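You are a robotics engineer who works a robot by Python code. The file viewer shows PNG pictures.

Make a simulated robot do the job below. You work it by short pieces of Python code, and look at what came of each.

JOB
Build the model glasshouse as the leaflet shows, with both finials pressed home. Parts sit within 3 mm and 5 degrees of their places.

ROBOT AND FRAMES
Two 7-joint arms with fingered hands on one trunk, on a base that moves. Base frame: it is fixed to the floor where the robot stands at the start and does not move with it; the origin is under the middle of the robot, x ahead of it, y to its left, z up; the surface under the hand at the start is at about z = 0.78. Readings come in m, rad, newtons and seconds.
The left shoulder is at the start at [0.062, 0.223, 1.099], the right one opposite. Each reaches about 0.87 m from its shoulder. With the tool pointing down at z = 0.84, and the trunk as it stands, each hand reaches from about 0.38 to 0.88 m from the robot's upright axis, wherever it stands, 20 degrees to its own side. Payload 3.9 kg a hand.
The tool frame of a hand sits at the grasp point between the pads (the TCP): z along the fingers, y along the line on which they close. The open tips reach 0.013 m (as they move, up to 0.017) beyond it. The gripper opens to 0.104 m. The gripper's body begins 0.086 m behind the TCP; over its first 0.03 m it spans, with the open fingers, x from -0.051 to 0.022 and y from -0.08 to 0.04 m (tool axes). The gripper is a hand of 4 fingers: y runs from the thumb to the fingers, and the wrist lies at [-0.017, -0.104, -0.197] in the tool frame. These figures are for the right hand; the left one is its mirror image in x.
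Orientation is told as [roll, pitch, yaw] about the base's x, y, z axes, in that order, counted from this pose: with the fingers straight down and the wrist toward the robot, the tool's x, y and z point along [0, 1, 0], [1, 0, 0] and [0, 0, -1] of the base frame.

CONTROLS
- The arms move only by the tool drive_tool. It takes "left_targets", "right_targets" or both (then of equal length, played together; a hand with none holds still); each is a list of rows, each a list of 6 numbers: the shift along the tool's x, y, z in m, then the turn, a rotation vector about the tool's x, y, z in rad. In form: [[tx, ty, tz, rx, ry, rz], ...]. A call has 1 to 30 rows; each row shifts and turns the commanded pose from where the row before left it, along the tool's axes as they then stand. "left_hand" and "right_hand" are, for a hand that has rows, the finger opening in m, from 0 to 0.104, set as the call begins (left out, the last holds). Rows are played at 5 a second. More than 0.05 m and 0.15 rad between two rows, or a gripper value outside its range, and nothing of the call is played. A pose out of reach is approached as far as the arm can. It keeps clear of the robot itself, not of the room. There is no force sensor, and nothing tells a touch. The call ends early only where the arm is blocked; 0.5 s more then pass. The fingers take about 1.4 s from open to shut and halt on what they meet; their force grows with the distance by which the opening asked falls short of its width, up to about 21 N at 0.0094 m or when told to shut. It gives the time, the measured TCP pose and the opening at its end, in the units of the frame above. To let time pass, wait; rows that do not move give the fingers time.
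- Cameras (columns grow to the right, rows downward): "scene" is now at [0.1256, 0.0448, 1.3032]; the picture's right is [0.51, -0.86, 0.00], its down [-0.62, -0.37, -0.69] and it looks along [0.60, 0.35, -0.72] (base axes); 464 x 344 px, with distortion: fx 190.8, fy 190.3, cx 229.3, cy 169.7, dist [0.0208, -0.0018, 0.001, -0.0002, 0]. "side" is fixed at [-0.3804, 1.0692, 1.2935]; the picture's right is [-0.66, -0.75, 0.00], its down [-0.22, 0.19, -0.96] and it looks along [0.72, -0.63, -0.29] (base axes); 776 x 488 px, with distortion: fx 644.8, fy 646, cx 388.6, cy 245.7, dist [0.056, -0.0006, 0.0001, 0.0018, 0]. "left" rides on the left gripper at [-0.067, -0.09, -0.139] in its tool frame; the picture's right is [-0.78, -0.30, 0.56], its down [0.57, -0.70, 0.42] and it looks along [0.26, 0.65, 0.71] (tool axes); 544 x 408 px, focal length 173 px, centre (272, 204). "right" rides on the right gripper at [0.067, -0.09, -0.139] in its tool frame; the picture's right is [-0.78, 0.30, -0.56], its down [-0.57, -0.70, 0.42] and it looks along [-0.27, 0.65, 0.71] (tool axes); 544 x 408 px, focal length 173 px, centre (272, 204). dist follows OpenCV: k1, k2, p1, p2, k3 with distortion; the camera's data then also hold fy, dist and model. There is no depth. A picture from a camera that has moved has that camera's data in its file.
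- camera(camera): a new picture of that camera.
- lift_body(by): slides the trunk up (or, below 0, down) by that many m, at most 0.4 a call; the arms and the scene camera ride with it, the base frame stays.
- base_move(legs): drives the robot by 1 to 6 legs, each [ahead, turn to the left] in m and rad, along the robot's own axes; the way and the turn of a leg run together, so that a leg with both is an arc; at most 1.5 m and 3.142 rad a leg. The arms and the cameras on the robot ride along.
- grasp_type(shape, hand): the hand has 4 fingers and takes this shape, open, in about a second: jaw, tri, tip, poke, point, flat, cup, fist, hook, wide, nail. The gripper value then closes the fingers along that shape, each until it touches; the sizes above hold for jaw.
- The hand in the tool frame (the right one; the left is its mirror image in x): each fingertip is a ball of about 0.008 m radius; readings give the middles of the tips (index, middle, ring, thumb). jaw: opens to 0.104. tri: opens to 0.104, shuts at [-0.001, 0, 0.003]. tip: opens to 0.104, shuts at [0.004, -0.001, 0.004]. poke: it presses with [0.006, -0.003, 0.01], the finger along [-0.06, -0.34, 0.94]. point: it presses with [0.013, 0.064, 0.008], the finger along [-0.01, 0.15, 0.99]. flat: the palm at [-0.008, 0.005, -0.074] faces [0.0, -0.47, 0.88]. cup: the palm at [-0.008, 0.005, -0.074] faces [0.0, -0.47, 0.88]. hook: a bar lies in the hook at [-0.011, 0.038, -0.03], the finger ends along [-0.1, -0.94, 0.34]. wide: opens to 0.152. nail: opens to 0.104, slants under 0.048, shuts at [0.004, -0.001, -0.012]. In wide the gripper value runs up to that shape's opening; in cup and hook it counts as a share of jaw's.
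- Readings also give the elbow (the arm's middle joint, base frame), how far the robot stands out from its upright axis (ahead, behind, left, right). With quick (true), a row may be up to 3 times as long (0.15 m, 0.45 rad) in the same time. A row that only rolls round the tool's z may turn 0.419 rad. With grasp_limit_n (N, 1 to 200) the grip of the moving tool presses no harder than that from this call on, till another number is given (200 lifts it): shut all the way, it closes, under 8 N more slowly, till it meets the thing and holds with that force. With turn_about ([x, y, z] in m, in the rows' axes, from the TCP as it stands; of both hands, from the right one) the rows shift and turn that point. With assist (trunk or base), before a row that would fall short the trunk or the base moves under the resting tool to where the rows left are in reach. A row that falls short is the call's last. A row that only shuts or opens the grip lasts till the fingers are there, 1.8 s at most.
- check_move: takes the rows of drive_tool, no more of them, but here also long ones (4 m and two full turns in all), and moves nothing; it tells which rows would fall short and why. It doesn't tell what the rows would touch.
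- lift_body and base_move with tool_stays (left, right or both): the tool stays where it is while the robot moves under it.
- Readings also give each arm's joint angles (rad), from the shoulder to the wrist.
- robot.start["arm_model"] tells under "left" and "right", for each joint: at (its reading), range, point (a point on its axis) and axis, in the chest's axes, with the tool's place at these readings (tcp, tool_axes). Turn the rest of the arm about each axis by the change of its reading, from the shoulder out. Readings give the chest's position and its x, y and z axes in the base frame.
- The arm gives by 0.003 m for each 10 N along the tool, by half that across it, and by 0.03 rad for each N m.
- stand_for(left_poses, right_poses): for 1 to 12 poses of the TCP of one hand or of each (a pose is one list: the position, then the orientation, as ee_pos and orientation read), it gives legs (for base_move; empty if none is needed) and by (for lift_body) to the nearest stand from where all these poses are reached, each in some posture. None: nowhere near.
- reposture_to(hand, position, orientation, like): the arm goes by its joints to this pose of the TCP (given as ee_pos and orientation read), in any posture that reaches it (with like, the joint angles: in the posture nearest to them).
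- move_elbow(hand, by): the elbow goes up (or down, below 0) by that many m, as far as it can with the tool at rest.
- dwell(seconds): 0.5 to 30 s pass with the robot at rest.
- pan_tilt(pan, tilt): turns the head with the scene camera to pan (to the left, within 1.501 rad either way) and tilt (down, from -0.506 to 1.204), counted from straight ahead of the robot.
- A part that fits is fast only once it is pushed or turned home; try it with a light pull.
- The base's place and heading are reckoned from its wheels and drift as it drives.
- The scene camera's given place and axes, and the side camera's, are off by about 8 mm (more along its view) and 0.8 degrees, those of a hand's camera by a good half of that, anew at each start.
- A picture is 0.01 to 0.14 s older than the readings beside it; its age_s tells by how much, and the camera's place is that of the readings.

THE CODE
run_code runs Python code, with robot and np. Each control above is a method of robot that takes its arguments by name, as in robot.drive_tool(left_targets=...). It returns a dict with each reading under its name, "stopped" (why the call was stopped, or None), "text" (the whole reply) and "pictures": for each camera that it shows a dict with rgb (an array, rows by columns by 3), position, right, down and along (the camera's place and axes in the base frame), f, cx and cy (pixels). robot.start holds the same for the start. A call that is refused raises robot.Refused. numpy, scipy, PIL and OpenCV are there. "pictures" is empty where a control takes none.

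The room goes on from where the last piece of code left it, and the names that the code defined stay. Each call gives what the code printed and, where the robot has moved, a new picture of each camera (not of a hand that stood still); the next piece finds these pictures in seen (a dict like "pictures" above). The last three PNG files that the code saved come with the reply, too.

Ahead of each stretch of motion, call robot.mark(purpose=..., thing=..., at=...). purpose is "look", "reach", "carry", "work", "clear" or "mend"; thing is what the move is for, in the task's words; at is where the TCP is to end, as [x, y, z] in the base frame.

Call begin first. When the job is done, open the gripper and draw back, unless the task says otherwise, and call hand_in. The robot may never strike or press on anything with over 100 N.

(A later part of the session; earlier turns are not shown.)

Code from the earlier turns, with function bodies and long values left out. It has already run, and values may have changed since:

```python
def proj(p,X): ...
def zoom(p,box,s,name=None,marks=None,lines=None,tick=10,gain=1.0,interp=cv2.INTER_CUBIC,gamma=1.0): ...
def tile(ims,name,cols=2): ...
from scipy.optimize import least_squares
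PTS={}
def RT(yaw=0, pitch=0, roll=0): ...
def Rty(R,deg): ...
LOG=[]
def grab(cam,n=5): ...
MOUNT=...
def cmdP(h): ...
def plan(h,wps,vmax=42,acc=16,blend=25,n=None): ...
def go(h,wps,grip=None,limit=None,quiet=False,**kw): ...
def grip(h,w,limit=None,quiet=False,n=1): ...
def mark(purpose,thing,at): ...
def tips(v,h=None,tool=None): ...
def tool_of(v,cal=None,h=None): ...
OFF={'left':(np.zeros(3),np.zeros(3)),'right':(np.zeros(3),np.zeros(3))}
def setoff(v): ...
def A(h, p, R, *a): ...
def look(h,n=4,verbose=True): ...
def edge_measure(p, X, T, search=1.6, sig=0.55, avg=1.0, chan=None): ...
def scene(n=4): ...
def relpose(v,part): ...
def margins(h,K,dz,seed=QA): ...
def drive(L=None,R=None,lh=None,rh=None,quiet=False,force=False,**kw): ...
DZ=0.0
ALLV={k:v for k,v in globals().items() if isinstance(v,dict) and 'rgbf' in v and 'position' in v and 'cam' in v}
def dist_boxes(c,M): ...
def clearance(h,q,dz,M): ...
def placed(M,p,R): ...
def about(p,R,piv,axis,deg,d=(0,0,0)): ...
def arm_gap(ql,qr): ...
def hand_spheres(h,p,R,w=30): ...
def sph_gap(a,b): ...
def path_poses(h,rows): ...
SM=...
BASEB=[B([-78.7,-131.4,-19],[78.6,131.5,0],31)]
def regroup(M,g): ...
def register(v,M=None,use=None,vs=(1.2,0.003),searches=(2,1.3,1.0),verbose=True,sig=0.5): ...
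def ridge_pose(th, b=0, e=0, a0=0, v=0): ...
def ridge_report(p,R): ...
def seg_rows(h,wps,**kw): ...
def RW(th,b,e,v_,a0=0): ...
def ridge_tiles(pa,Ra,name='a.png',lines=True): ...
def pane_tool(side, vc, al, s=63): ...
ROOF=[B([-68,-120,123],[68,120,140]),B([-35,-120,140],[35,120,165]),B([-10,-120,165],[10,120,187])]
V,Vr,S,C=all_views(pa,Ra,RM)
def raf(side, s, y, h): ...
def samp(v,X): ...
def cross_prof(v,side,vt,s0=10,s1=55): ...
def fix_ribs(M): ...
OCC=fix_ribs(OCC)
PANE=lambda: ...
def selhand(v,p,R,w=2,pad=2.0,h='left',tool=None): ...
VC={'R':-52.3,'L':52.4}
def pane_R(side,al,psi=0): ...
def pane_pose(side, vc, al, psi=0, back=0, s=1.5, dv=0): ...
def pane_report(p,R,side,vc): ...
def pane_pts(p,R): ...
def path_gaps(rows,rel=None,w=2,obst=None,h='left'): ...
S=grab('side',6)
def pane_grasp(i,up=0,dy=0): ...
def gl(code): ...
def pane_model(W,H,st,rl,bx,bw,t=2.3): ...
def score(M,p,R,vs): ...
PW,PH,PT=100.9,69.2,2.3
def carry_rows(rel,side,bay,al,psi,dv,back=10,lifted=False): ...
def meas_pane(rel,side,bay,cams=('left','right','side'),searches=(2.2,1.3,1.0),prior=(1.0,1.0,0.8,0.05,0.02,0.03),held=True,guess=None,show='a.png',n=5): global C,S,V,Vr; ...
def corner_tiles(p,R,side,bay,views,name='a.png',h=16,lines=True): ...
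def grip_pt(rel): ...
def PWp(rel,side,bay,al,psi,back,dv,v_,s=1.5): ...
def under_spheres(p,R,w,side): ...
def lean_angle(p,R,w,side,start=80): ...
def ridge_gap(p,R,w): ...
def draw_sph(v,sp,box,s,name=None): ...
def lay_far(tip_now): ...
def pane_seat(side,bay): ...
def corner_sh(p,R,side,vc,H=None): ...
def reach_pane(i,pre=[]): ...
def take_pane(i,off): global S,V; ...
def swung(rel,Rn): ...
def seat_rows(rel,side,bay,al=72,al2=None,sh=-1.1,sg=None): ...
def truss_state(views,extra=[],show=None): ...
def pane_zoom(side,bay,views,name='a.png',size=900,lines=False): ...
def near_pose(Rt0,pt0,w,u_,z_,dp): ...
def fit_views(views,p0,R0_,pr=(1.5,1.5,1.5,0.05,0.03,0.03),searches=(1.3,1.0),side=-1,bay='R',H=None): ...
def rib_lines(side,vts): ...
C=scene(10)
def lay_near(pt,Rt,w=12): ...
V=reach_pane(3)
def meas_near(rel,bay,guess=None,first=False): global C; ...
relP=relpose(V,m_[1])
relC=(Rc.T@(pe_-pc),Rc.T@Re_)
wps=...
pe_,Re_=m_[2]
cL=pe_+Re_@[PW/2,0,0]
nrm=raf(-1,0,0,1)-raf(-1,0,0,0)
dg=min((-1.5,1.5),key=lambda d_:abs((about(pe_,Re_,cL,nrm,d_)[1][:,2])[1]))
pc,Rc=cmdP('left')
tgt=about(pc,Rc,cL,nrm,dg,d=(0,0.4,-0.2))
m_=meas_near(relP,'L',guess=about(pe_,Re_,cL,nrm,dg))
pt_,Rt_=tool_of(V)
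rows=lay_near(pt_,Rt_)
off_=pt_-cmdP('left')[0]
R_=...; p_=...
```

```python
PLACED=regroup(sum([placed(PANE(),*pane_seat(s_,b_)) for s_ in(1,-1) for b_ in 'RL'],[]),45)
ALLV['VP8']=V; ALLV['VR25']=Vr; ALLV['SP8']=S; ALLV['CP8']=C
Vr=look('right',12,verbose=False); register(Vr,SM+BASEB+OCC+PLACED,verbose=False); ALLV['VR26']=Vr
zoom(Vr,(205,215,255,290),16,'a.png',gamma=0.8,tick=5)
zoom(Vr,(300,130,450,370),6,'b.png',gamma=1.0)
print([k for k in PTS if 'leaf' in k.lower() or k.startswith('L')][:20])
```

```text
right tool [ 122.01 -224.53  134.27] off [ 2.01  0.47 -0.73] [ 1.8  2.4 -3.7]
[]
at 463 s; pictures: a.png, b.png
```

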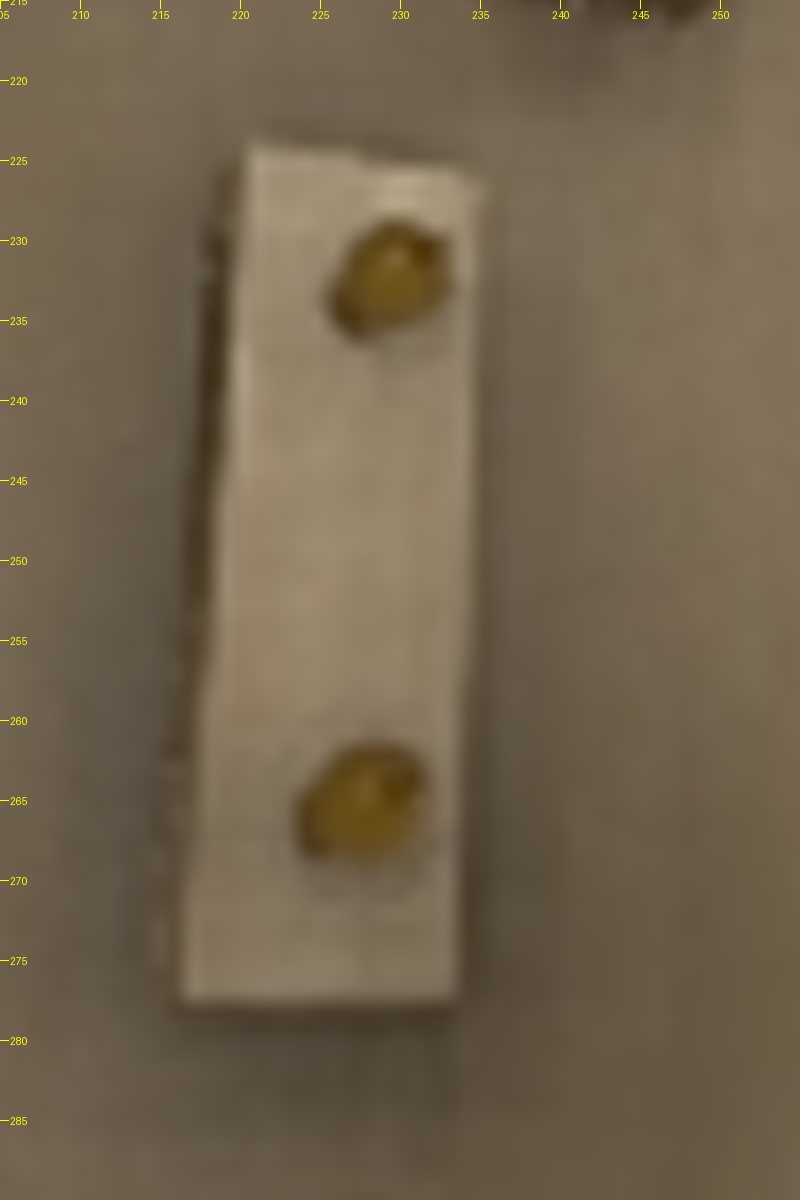

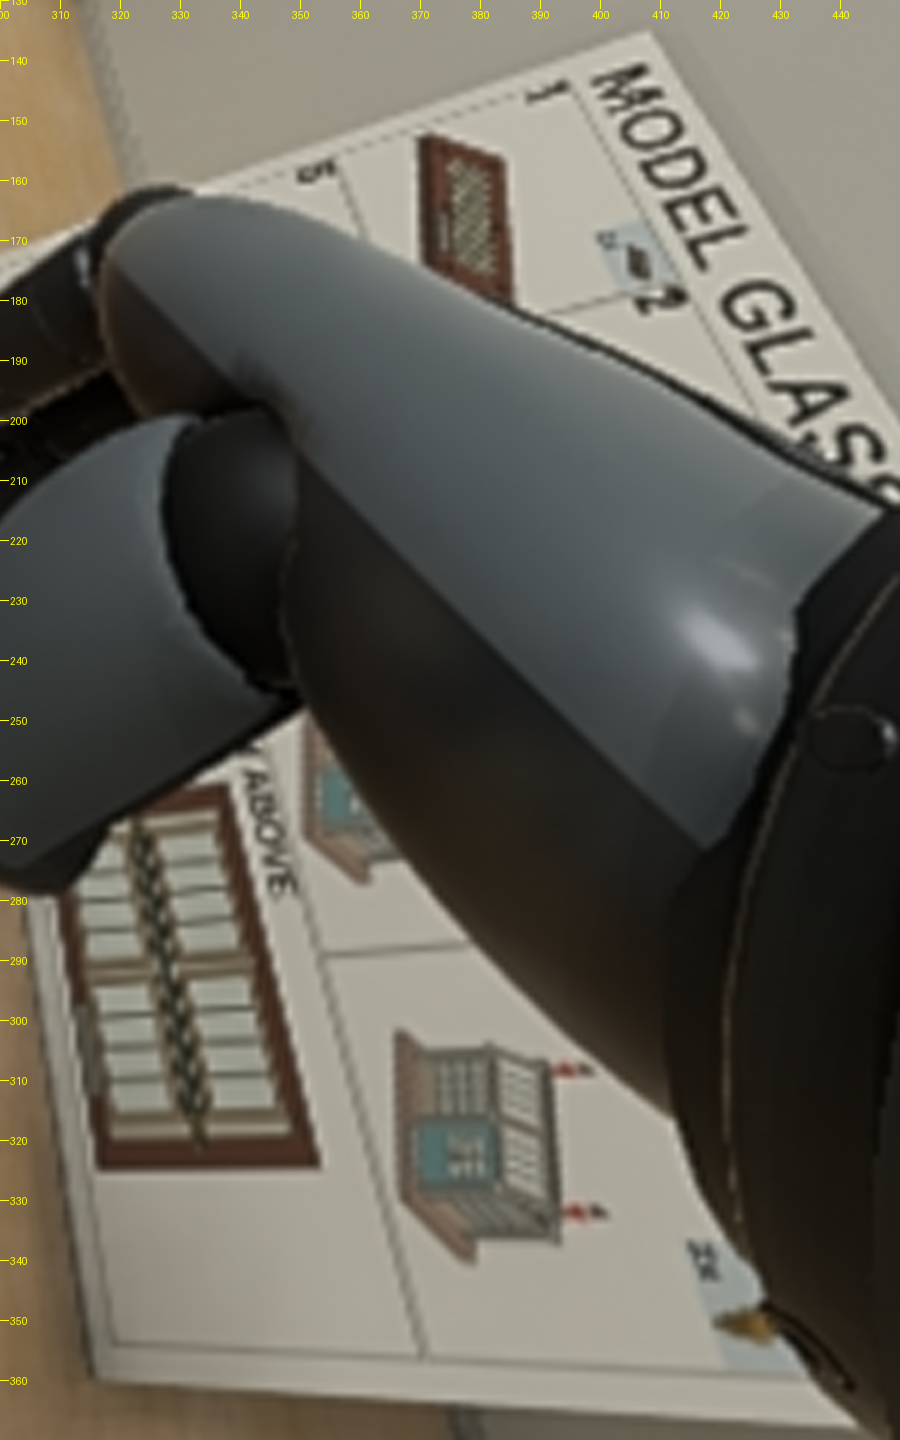

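```python
def circ_pts(v,c,r,n=40):
    d=c-v['position']; L=np.linalg.norm(d); d/=L; e2=np.array([0,0,1.])-d*d[2]; e2/=np.linalg.norm(e2); e1=np.cross(e2,d)
    t=np.linspace(0,2*np.pi,n,endpoint=False); N=np.cos(t)[:,None]*e1+np.sin(t)[:,None]*e2; T=-np.sin(t)[:,None]*e1+np.cos(t)[:,None]*e2
    return c+r*N,T,N,t
def fit_ball(c,r,views,fixr=False,searches=(2,1.3,1.0),sel=None,prior=3,verbose=True):
    x=np.r_[c,r]; x0=x.copy()
    for s in searches:
        D=[]
        for v in views:
            X,T,N,t=circ_pts(v,x[:3],x[3]); k=(np.sin(t)>-0.55)&(np.sin(t)<0.9)
            if sel is not None: k&=sel(v,X)
            if k.sum()<3: continue
            q,n,st,ca,cb=edge_measure(v,X[k],T[k],search=s,avg=0.5); m=st>5; D.append((v,N[k][m],q[m],n[m]))
        def res(x,raw=False):
            o=[((proj(v,x[:3]+x[3]*N)-q)*n).sum(1) for v,N,q,n in D if len(N)]
            if raw: return o
            return np.r_[np.concatenate(o)/0.3,(x[:3]-x0[:3])/prior,(x[3]-x0[3])/(0.02 if fixr else 1)]
        x=least_squares(res,x,loss='soft_l1').x
    if verbose: print('ball',np.round(x,2),[(len(e),round(float(np.median(np.abs(e))),2)) for e in res(x,True)])
    return x[:3],x[3]
FV={0:['VT1','VT5','VT6','V2','VFM','VR3','VG','VG3','VR4','VT0','VR26','VP3','VP4','VP7','VP8'],1:['VT1','VT6','V2','VFM','VT0','VR3','VR26','VP3','VP4','VP7','VP8']}
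FIN=[]
for i,v_ in enumerate((-174,-229)):
    c,r_=fit_ball(np.array([124.2,v_,1.5]),5.8,[ALLV[k] for k in FV[i]]); FIN.append(c)
def ring(c,r,z): t=np.linspace(0,2*np.pi,30); return np.c_[c[0]+r*np.cos(t),c[1]+r*np.sin(t),np.full(30,z)]
def fin_lines(v,c,r=5.8): 
    X=circ_pts(v,c,r)[0]; return [(np.r_[X,X[:1]],(0,255,0)),(np.array([c+[0,0,z] for z in (0,16)]),(255,0,0)),(ring(c,4.5,c[2]-9),(0,255,255))]
ims=[]
for i,k in ((0,'VT5'),(0,'VT6'),(0,'V2'),(0,'VR3'),(1,'VT1'),(1,'VT6'),(0,'VP4'),(1,'VP4')):
    v=ALLV[k]; q=proj(v,FIN[i])[0]; h_=22*v['f']/((FIN[i]-v['position'])@v['along']); ims.append(zoom(v,(q[0]-h_,q[1]-h_,q[0]+h_,q[1]+h_),230/h_,gamma=0.8,tick=5,lines=fin_lines(v,FIN[i],r_)))
tile(ims,'a.png',4)
```

```text
ball [ 124.84 -174.72   -0.39    5.83] [(22, 0.3), (5, 0.39), (22, 0.64), (22, 0.11), (22, 0.09), (22, 0.19), (22, 0.08), (22, 0.08), (22, 0.15), (22, 0.07), (22, 0.11), (22, 0.18), (22, 0.43), (22, 0.28), (22, 0.08)]
ball [ 124.77 -229.64   -0.22    5.79] [(21, 0.26), (21, 0.54), (22, 0.21), (22, 0.19), (22, 0.07), (22, 0.26), (22, 0.31), (22, 0.33), (21, 0.64), (22, 0.44), (22, 0.19)]
at 463 s; pictures: a.png
```

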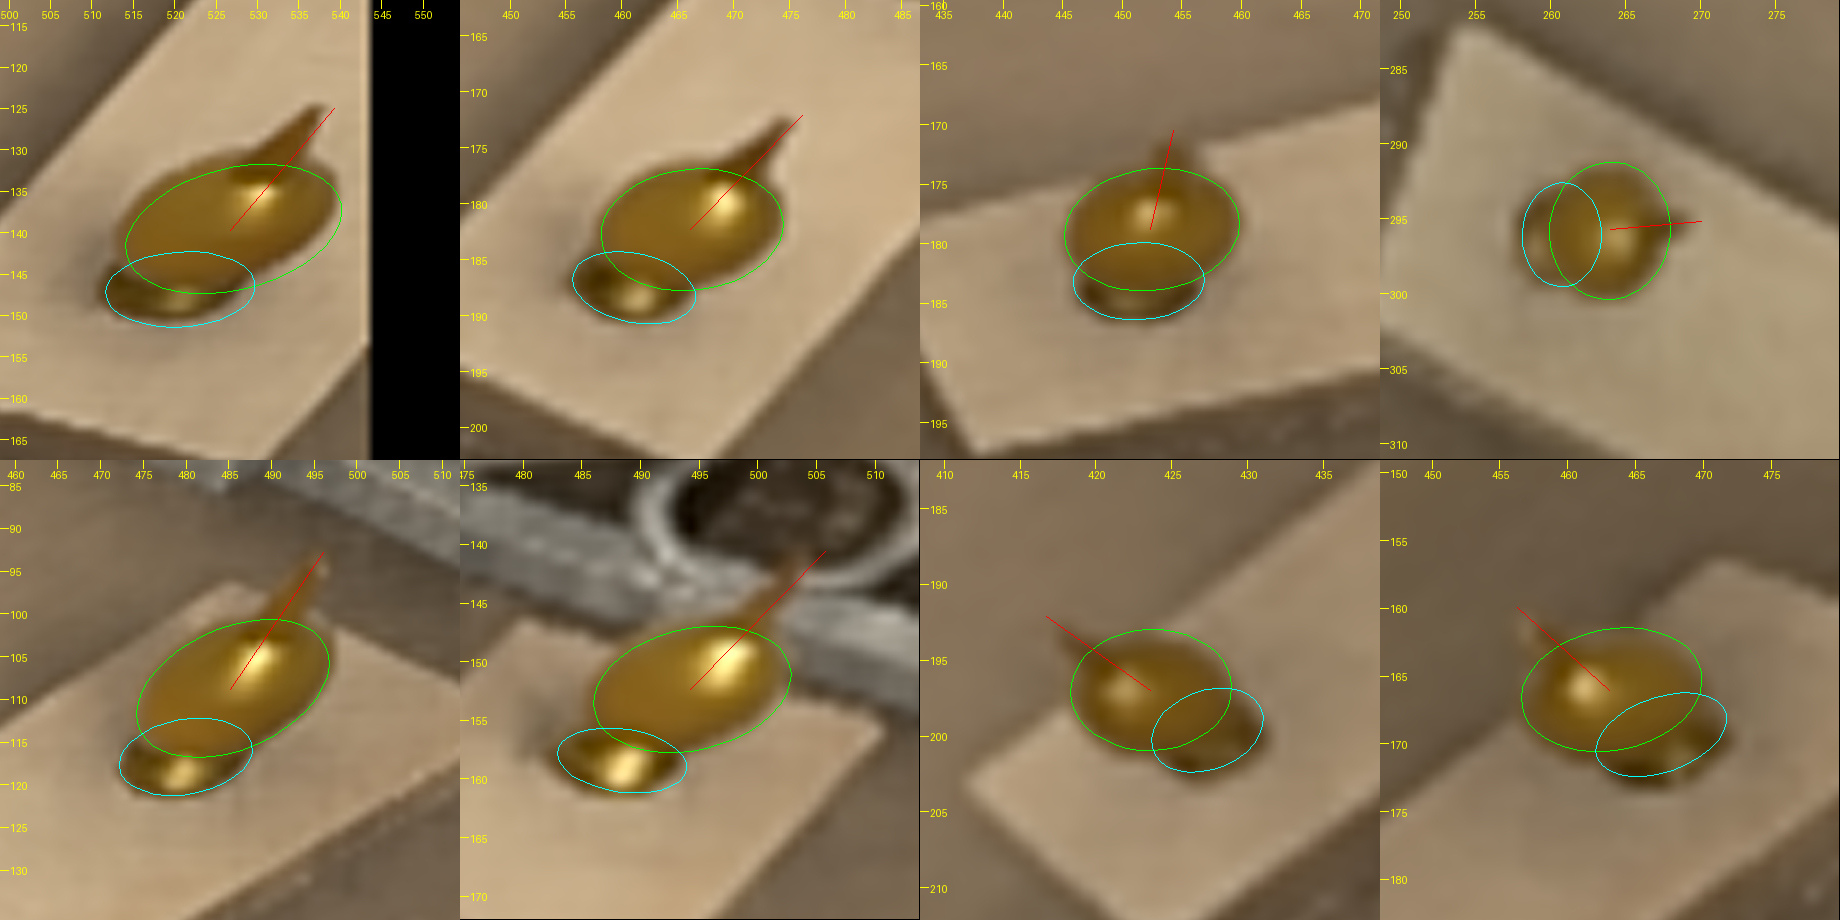

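```python
FR_=5.85; SOCKF={'R':np.array([0.1,-105.1,186.4]),'L':np.array([0.1,105.1,186.4])}
def cam_view(h,p,R):
    mp,mR=MOUNT[h]; Rc=mR@R.T; return {'position':p+R@mp,'right':Rc[0],'down':Rc[1],'along':Rc[2],'f':173,'cx':272,'cy':204}
qs=np.array(LOG[-1]['left_joint angles']); qr=np.array(LOG[-1]['right_joint angles'])
Kr={k:(s_+[0,0,16],RT(37)) for k,s_ in SOCKF.items()}; Kr['f0']=(FIN[0],RT(60)); Kr['f1']=(FIN[1],RT(60)); Kr['f1b']=(FIN[1],RT(37))
mr,Qr=margins('right',Kr,DZ,qr); print(np.round(mr,2))
cands=[]
for camp in ((0,225,245),(0,190,250),(-25,200,245),(0,160,265)):
  for yaw in (-30,-45,-60,-75):
    for pit in (0,-15,-30):
        R_=RT(yaw,pit); p_=np.array(camp,float)-R_@MOUNT['left'][0]; v=cam_view('left',p_,R_); sp=hand_spheres('left',p_,R_,12)
        q=[proj(v,s_+[0,0,6])[0] for s_ in SOCKF.values()]
        if not all(15<a[0]<530 and 15<a[1]<395 for a in q): continue
        sc=[np.linalg.norm(proj(v,s_+[1,0,6])[0]-proj(v,s_+[0,0,6])[0]) for s_ in SOCKF.values()]
        gh=min(dist_boxes(c,ROOF+SM)-r_ for c,r_ in sp); gr=min(sph_gap(sp,hand_spheres('right',*Kr[k],12)) for k in 'RL')
        if gh<25 or gr<30: continue
        cands.append((camp,yaw,pit,p_,R_,q,sc,gh,gr))
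m,Q=margins('left',{i:(c[3],c[4]) for i,c in enumerate(cands)},DZ,qs)
for c,mm,q in zip(cands,m,Q):
    if mm>0.2: print(c[:3],np.round(c[3]),np.round(c[5]).tolist(),np.round(c[6],2),round(c[7]),round(c[8]),'margin %.2f'%mm,round(arm_gap(q,Qr[1])[0]),min(clearance('left',q,DZ,ROOF+SM).values()))
```

```text
[0.47 0.79 1.05 1.14 1.09]
((0, 225, 245), -60, -15) [120. 153. 134.] [[368.0, 23.0], [387.0, 92.0]] [1.12 2.37] 47 61 margin 0.94 127 103
((0, 225, 245), -60, -30) [132. 131. 169.] [[395.0, 79.0], [421.0, 135.0]] [1.03 2.49] 58 57 margin 0.93 132 102
((0, 190, 250), -60, -15) [120. 118. 139.] [[371.0, 33.0], [399.0, 133.0]] [1.21 2.84] 34 32 margin 0.96 92 77
((0, 190, 250), -60, -30) [132.  96. 174.] [[399.0, 87.0], [439.0, 176.0]] [1.13 3.24] 52 34 margin 0.95 99 76
((-25, 200, 245), -45, -30) [127. 144. 169.] [[459.0, 40.0], [430.0, 152.0]] [1.65 2.88] 56 47 margin 0.99 107 82
at 463 s; pictures: none, as the robot has not moved
```

```python
R_o=RT(-60,-25); p_o=np.array([0,215,245.])-R_o@MOUNT['left'][0]; print(np.round(p_o))
pc,Rc=cmdP('left')
rowsL=plan('left',[(np.array([62,88,243.]),Rty(RT(-32,-10),10),40),(p_o,R_o,30)],blend=45)
print([a[0] for a in path_gaps(rowsL,None,12)])
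BALL=np.array([-1.8,1.5,3.4])
def fin_grasp(i,yaw,up=0): R=RT(yaw); return FIN[i]-R@BALL+[0,0,up],R
OFF['right']=(np.array([1.0,0.2,-0.7]),np.array([0.001,0.002,-0.002]))
rowsR=plan('right',[A('right',*fin_grasp(1,50,50),34),A('right',*fin_grasp(1,50,17),14)],blend=12)
print([a[0] for a in path_gaps(rowsR,None,22,h='right')])
mark('reach','finial',fin_grasp(1,50)[0])
drive(L=rowsL,R=rowsR,rh=20)
HALL=lambda:SM+BASEB+OCC+PLACED
V=look('left',6,verbose=False); register(V,HALL(),searches=(3,2,1.3,1.0)); Vr=look('right',6,verbose=False); register(Vr,HALL()); setoff(Vr); print(np.round(tips(Vr),1))
q=proj(Vr,FIN[1])[0]
tile([zoom(Vr,(q[0]-45,q[1]-45,q[0]+45,q[1]+45),10,gamma=0.8,lines=fin_lines(Vr,FIN[1]),marks=proj(Vr,tips(Vr))),zoom(V,(350,30,470,170),6.4,gamma=0.8)],'a.png')
```

```text
[128. 127. 157.]
[41, 41, 45, 46, 50, 53, 56, 58, 55, 48, 43, 45, 51, 54]
[86, 88, 93, 96, 97, 100, 102]
t 465.9 stopped None chest z 1.1634
  left cmd [128.4 127.4 156.5] read-cmd [ 0.   1.2 -0.4] mrad [-1.  2. -1.] grip 0.0101 q [ 1.04  1.16 -0.94  1.3   2.36 -0.85 -1.07]
  right cmd [ 121.4 -229.8   20.9] read-cmd [ 0.2  0.  -0.1] mrad [0. 1. 3.] grip 0.0202 q [ 1.15  0.85 -1.28  1.36  1.56 -0.71 -0.21]
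left tool [127.37 129.12 155.62] off [-1.06  1.77 -0.91] [-0.5  1.   0.2]
reg left 480 med 0.32 bias 0.36 dv [-0.3  1.  -1.8  0.   1.3 -0.4]
right tool [ 122.1  -229.58   21.33] off [0.67 0.25 0.44] [ 0.5 -1.7 -0.6]
reg right 270 med 0.09 bias 0.08 dv [-0.7 -0.7 -0.   0.2  3.9  2.8]
right tool [ 121.92 -229.57   20.75] off [ 0.49  0.27 -0.14] [ 2.7 -2.2 -1.3]
[[ 127.3 -211.    17. ]
 [ 141.9 -223.2   16.5]
 [ 139.6 -254.3   74.7]
 [ 110.6 -244.3   17.7]]
at 466 s; pictures: scene, right, left, side, a.png
```

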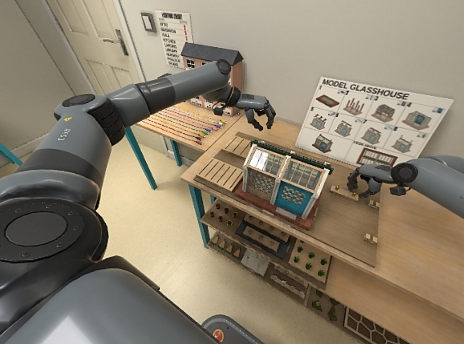

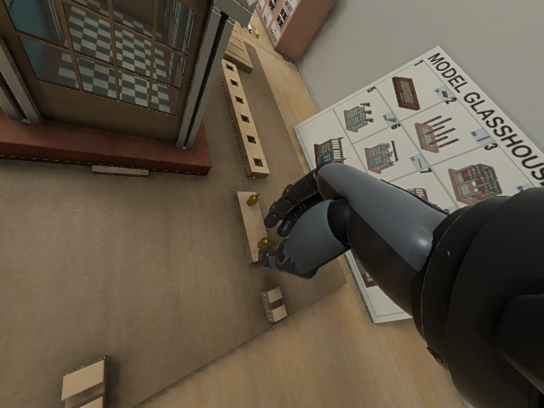

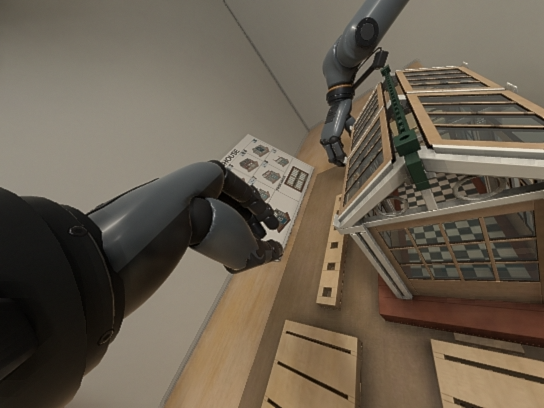

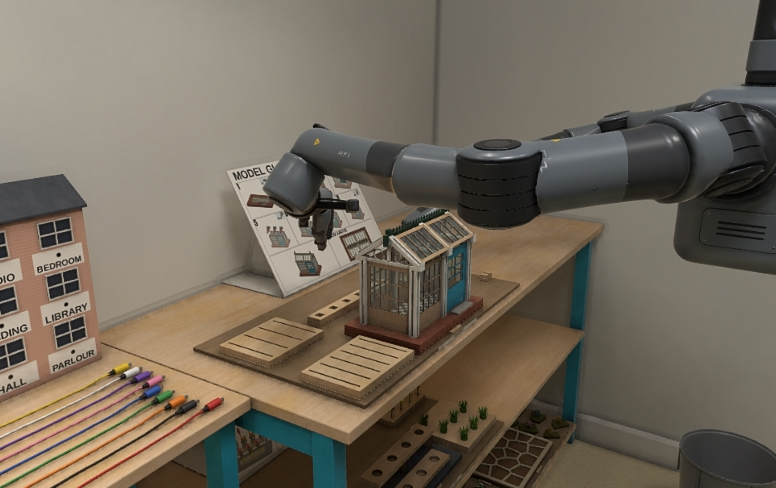

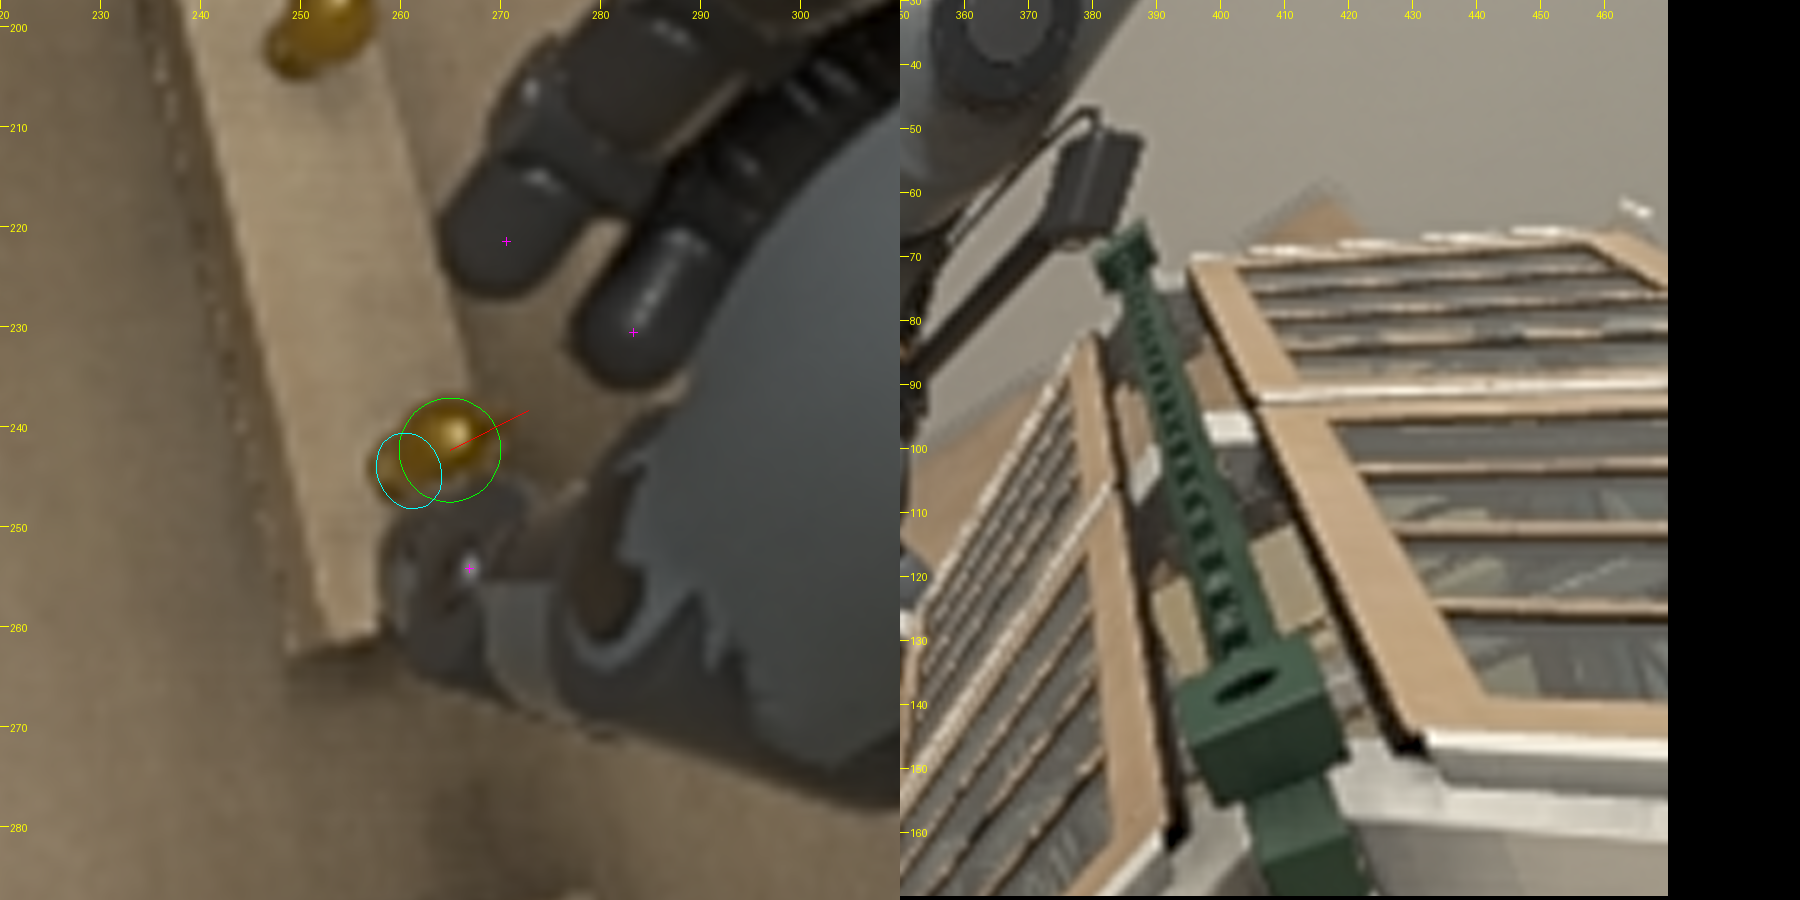

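```python
ALLV['VO5']=V; ALLV['VR27']=Vr
def selfing(v,tool,h='right',pad=0.8):
    tp=tips(Vr,h,tool); w=1000*Vr['read'][h+'_grip_width']; sp=hand_spheres(h,*tool,w)
    cs=np.array([tp[0],tp[1],tp[3]]+[c for c,_ in sp[21:24]]); rs=np.array([6.3,6.3,7.5]+[r_ for _,r_ in sp[21:24]])+pad
    def f(v,X):
        d=X-v['position']; L=np.linalg.norm(d,axis=1); d/=L[:,None]; t=(cs-v['position'])@d.T
        dist=np.sqrt(np.maximum(((cs-v['position'])**2).sum(1)[:,None]-t*t,0)); return ~((dist<rs[:,None])&(t<L[None])).any(0)
    return f
c_,r_=fit_ball(FIN[1],FR_,[Vr],fixr=True,sel=selfing(Vr,tool_of(Vr)),prior=1.0); print(c_-FIN[1])
FIN[1]=FIN[1]+0.7*(c_-FIN[1])
OFF['right']=(np.array([0.6,0.2,-0.3]),np.array([0.002,-0.001,-0.001]))
go('right',[A('right',*fin_grasp(1,50))],vmax=8,acc=5,quiet=True)
Vr=look('right',6,verbose=False); register(Vr,HALL(),verbose=False); setoff(Vr); pt_,Rt_=tool_of(Vr)
c_,r_=fit_ball(FIN[1],FR_,[Vr],fixr=True,sel=selfing(Vr,tool_of(Vr)),prior=1.0); print('ball in tool',np.round(Rt_.T@(c_-pt_),2),np.round(Rt_.T@(FIN[1]-pt_),2)); print(Vr['read']['right_fingertips'])
q=proj(Vr,FIN[1])[0]; zoom(Vr,(q[0]-30,q[1]-30,q[0]+30,q[1]+30),14,'a.png',gamma=0.8,lines=fin_lines(Vr,c_),marks=proj(Vr,tips(Vr)))
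```

```text
ball [ 124.53 -229.36   -0.24    5.85] [(15, 0.1)]
[-0.2362  0.2783 -0.0241]
right tool [ 122.4  -229.71    4.49] off [ 0.74 -0.07  1.02] [ 2.  -3.6  0.7]
right tool [ 122.31 -229.42    4.56] off [0.65 0.22 1.09] [ 1.8 -5.1  0.4]
ball [ 124.73 -229.46    1.23    5.86] [(18, 0.13)]
ball in tool [-1.87  1.52  3.34] [-1.76  1.44  4.8 ]
[[0.0078, 0.0177, 0.0038], [-0.0112, 0.0177, 0.0043], [-0.0296, -0.0074, -0.0539], [-0.0008, -0.0186, 0.003]]
at 467 s; pictures: scene, right, side, a.png
```

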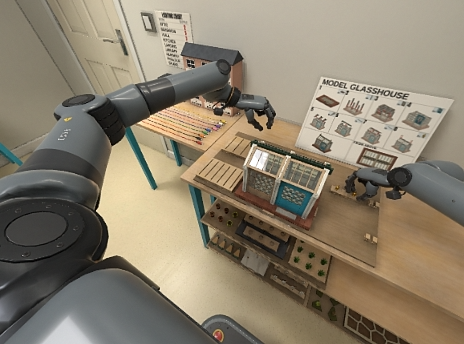

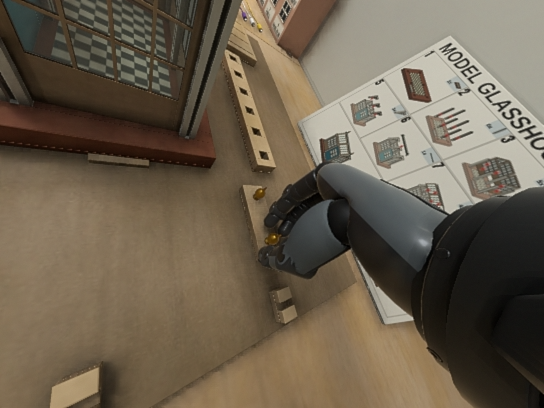

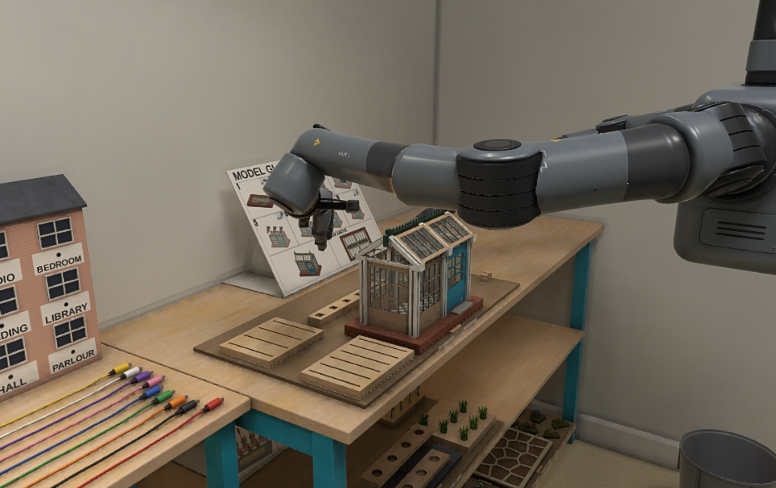

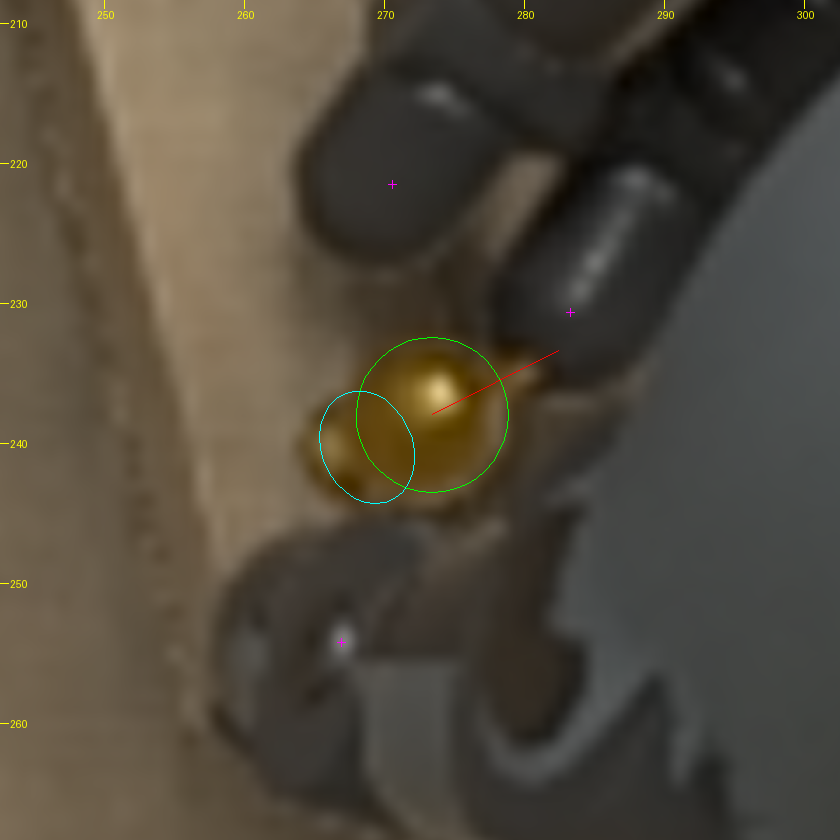

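```python
pc,Rc=cmdP('right')
rows=plan('right',[(pc+[0,0,-1.1],Rc)],n=2)
drive(R=rows,quiet=True); r=grip('right',0,limit=7,quiet=True); print(r['right_grip_width'],r['right_fingertips'])
Vr=look('right',6,verbose=False); register(Vr,HALL(),verbose=False); setoff(Vr); pt_,Rt_=tool_of(Vr)
print('ball in tool',np.round(Rt_.T@(FIN[1]-pt_),2))
q=proj(Vr,FIN[1])[0]; bx=(q[0]-30,q[1]-30,q[0]+30,q[1]+30)
tile([zoom(Vr,bx,14,gamma=0.7,lines=fin_lines(Vr,FIN[1]),marks=proj(Vr,tips(Vr))),zoom(Vr,bx,14,gamma=0.7)],'a.png')
```

```text
0.0037 [[0.0067, 0.0071, 0.0044], [-0.0106, 0.0089, 0.0037], [-0.0302, -0.007, -0.0594], [0.0005, -0.01, 0.0025]]
right tool [ 121.98 -229.08    3.3 ] off [0.32 0.56 0.93] [ 2.8 -3.7  1.1]
right tool [ 121.86 -228.9     3.41] off [0.2  0.74 1.04] [ 2.8 -5.7  0.7]
ball in tool [-2.44  1.32  3.65]
at 469 s; pictures: scene, right, side, a.png
```

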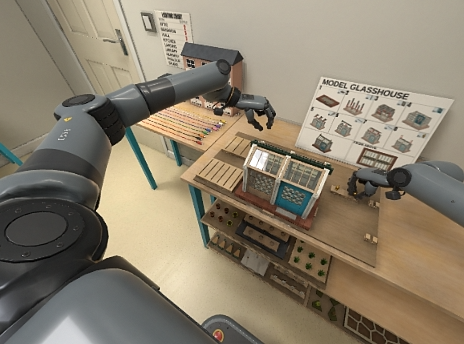

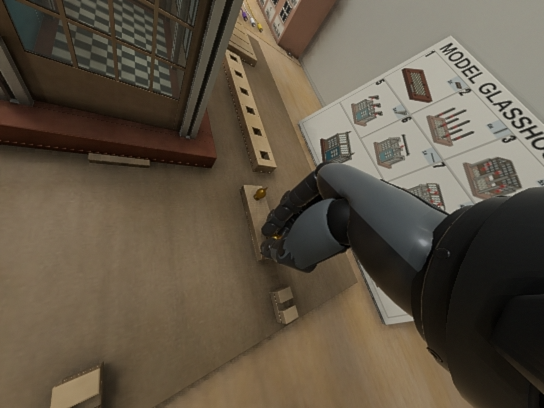

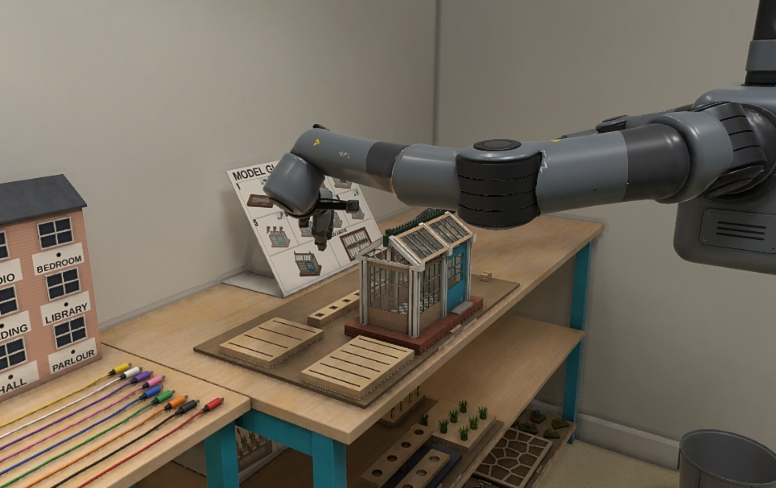

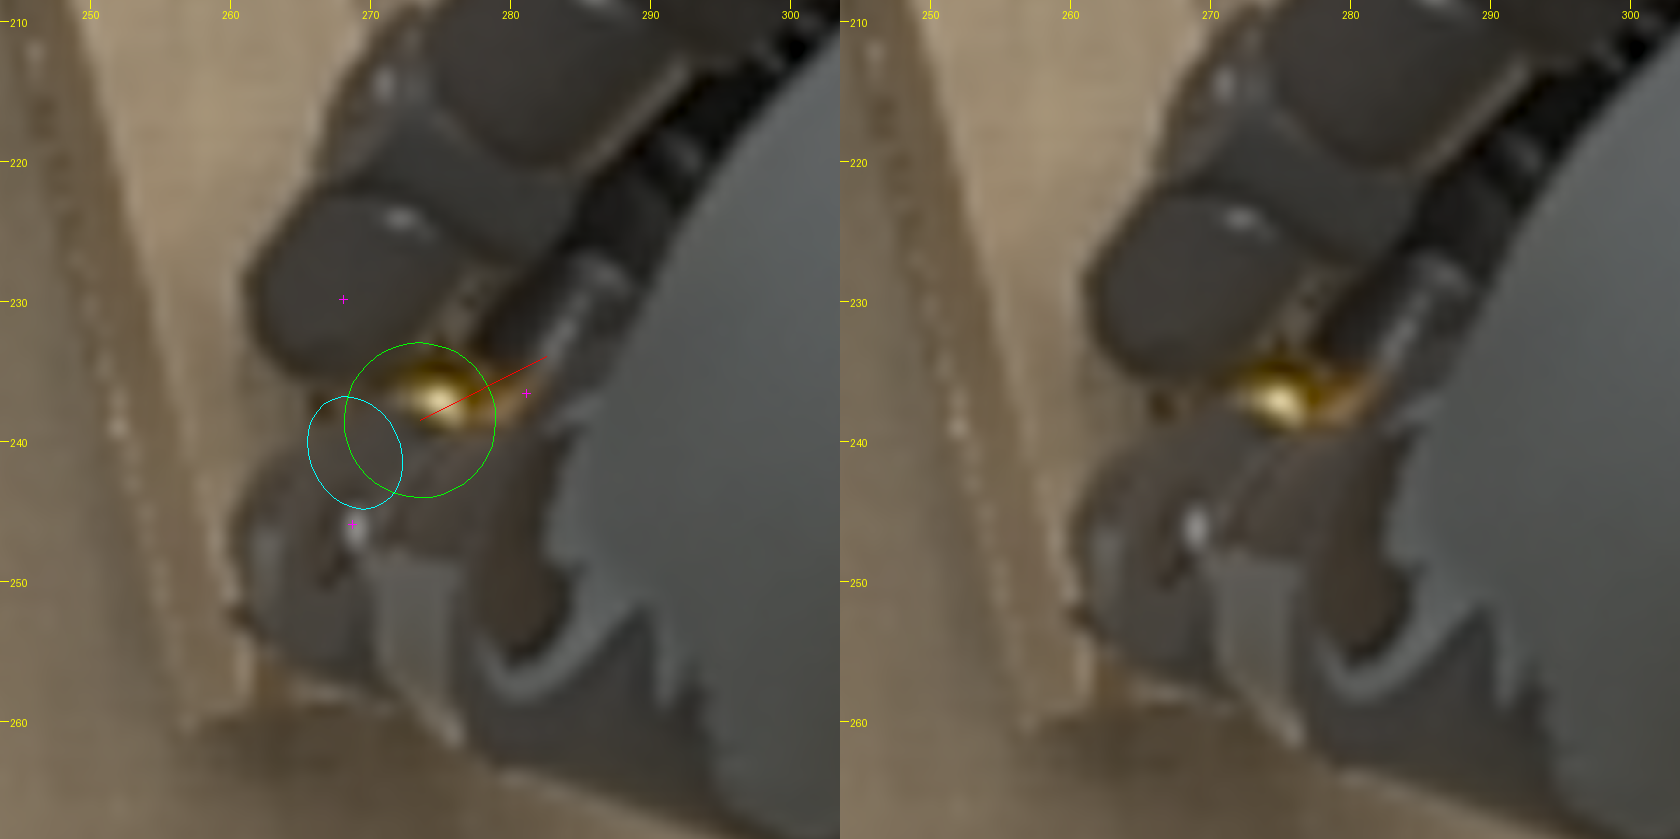

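```python
mark('carry','finial',SOCKF['R']+[0,0,14])
pc,Rc=cmdP('right')
go('right',[(pc+[0,0,13],Rc,4),(pc+[0,0,45],Rc,16)],blend=0,acc=6,limit=11,grip=0,quiet=True)
Vr=look('right',8,verbose=False); register(Vr,HALL(),verbose=False); setoff(Vr); pt_,Rt_=tool_of(Vr); print(Vr['read']['right_grip_width'],Vr['read']['right_fingertips'])
C=scene(8); S=grab('side',8); register(S,HALL(),vs=(0.5,0.001),verbose=False)
c_=pt_+Rt_@[-2.4,1.3,3.65]
q=proj(Vr,c_)[0]; bx=(q[0]-45,q[1]-35,q[0]+25,q[1]+35); q=proj(C,c_)[0]
tile([zoom(Vr,bx,12,gamma=0.7,lines=fin_lines(Vr,c_)),zoom(C,(q[0]-20,q[1]-20,q[0]+20,q[1]+20),21,gamma=0.8,tick=5)],'a.png')
```

```text
right tool [ 121.53 -228.18   48.4 ] off [-0.13  1.46  1.03] [ 0.9 -3.7  0.5]
right tool [ 121.32 -227.85   47.36] off [-0.34  1.79 -0.01] [ 4.1 -4.9 -0.1]
0.002 [[0.0076, 0.0062, 0.0043], [-0.0105, 0.0077, 0.0039], [-0.0303, -0.0051, -0.0641], [-0.0004, -0.0109, 0.0033]]
at 471 s; pictures: scene, right, side, a.png
```

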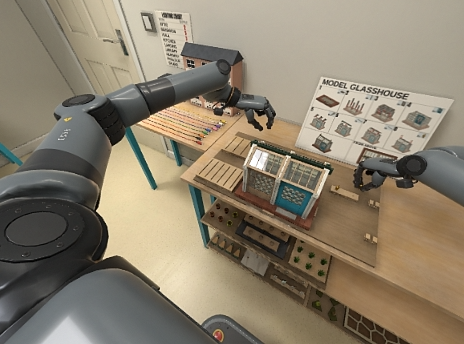

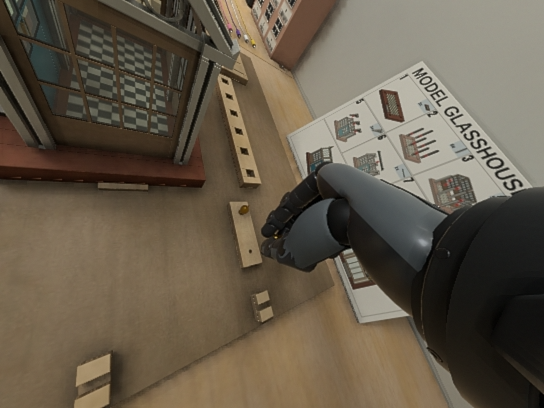

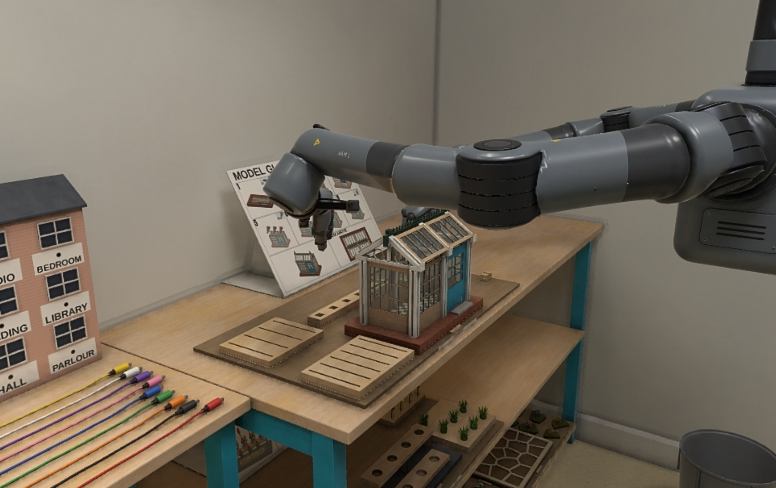

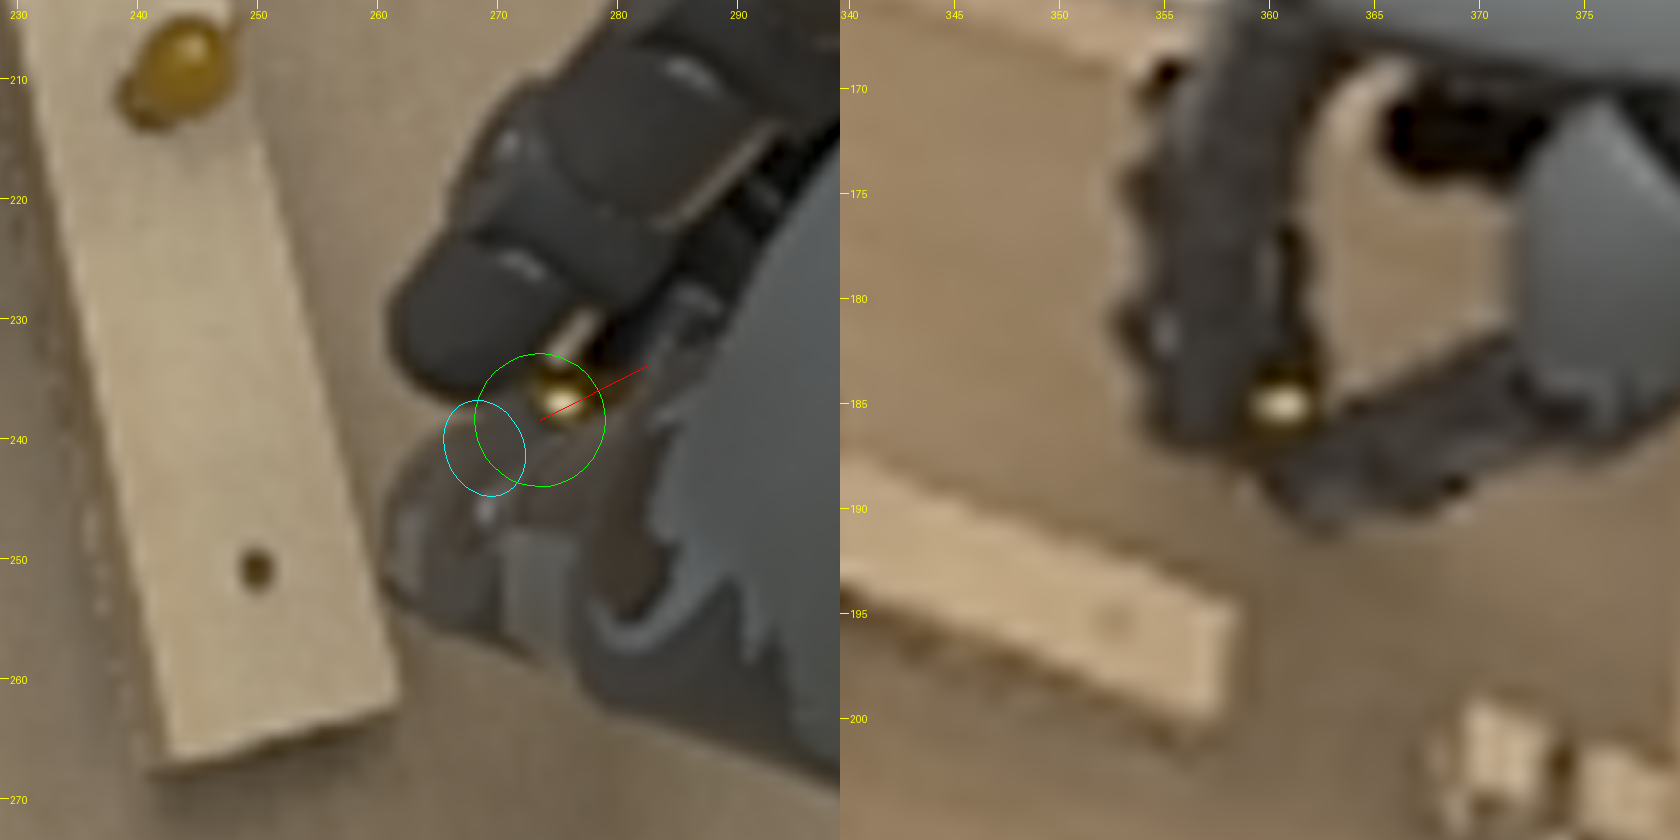

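```python
BF=np.array([-2.4,0.8,3.65])
def fin_tool(ballpos,R): return np.array(ballpos,float)-R@BF,R
pc,Rc=cmdP('right'); OFF['right']=(np.array([1.0,0.2,-0.2]),np.array([0.002,-0.002,-0.001]))
Th=fin_tool(SOCKF['R']+[0,0,38],RT(60))
rows=plan('right',[(np.array([105,-212,190.]),RT(54),40),(np.array([30,-135,240.]),RT(60),36),A('right',*Th,14)],blend=[50,14])
print([(a[0],a[2]) for a in path_gaps(rows,None,3,h='right')],[round(dist_boxes(a+b@[-2,1,24],OCC+PLACED)) for a,b in path_poses('right',rows)])
print(np.round(margins('right',{y:(Th[0]-[0,0,20],RT(y)) for y in(-10,0,10,100,110,120)},DZ,qr)[0],2))
drive(R=rows)
def fin_views(n=8,side=True,sc=True):
    global V,Vr,S,C
    V=look('left',n,verbose=False); register(V,HALL(),searches=(3,2,1.3,1.0),verbose=False); Vr=look('right',n,verbose=False); register(Vr,HALL(),verbose=False); setoff(Vr)
    if side: S=grab('side',n); register(S,HALL(),vs=(0.5,0.001),verbose=False)
    if sc: C=scene(n); register(C,HALL(),vs=(1.5,0.003),verbose=False)
    print(Vr['read']['right_grip_width'],Vr['read']['right_fingertips'])
def fin_tiles(k,views,name='a.png',lines=None,half=32,up=16,gamma=0.7):
    ims=[]
    for v in views:
        X=SOCKF[k]+[0,0,up]; q=proj(v,X)[0]; h_=max(np.abs(proj(v,X+np.array([[0,0,half],[0,0,-half]]))-q).max(),half*v['f']/((X-v['position'])@v['along']))
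        ims.append(zoom(v,(q[0]-h_,q[1]-h_,q[0]+h_,q[1]+h_),(450 if len(views)<3 or len(views)==4 else 310)/h_,gamma=gamma,tick=5,lines=lines(v) if lines else None))
    tile(ims,name,2 if len(views)==4 else len(views))
fin_views(); fin_tiles('R',(V,Vr,S,C),up=22)
```

```text
[(95, 281), (91, 275), (86, 267), (86, 261), (86, 252), (82, 238), (70, 223), (53, 213), (47, 208), (41, 204), (37, 200), (33, 197), (32, 195)] [160, 146, 128, 115, 103, 90, 77, 59, 46, 35, 25, 20, 18]
[0.48 0.45 0.44 0.74 0.64 0.53]
t 474.1 stopped None chest z 1.1549
  left cmd [128.4 127.4 156.5] read-cmd [-0.8  0.2 -0.6] mrad [-1.  2. -1.] grip 0.0101 q [ 1.05  1.17 -0.94  1.31  2.36 -0.86 -1.06]
  right cmd [  -3.4 -104.8  228.2] read-cmd [ 2.2  0.6 -0.8] mrad [ 4.  2. -1.] grip 0.0017 q [ 1.43  1.01 -1.14  1.92  1.58 -1.    0.2 ]
left tool [127.   128.84 155.2 ] off [-1.43  1.49 -1.32] [-0.6  1.4 -0.3]
right tool [   0.03 -103.44  228.01] off [ 3.41  1.36 -0.24] [ 5.7 -0.2 -0.5]
right tool [  -2.09 -102.63  227.5 ] off [ 1.29  2.16 -0.75] [ 3.5 -9.3 -1.7]
0.0017 [[0.0073, 0.0055, 0.0043], [-0.0107, 0.0088, 0.0041], [-0.0298, -0.0038, -0.0659], [-0.0008, -0.0111, 0.001]]
at 474 s; pictures: scene, right, side, a.png
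```

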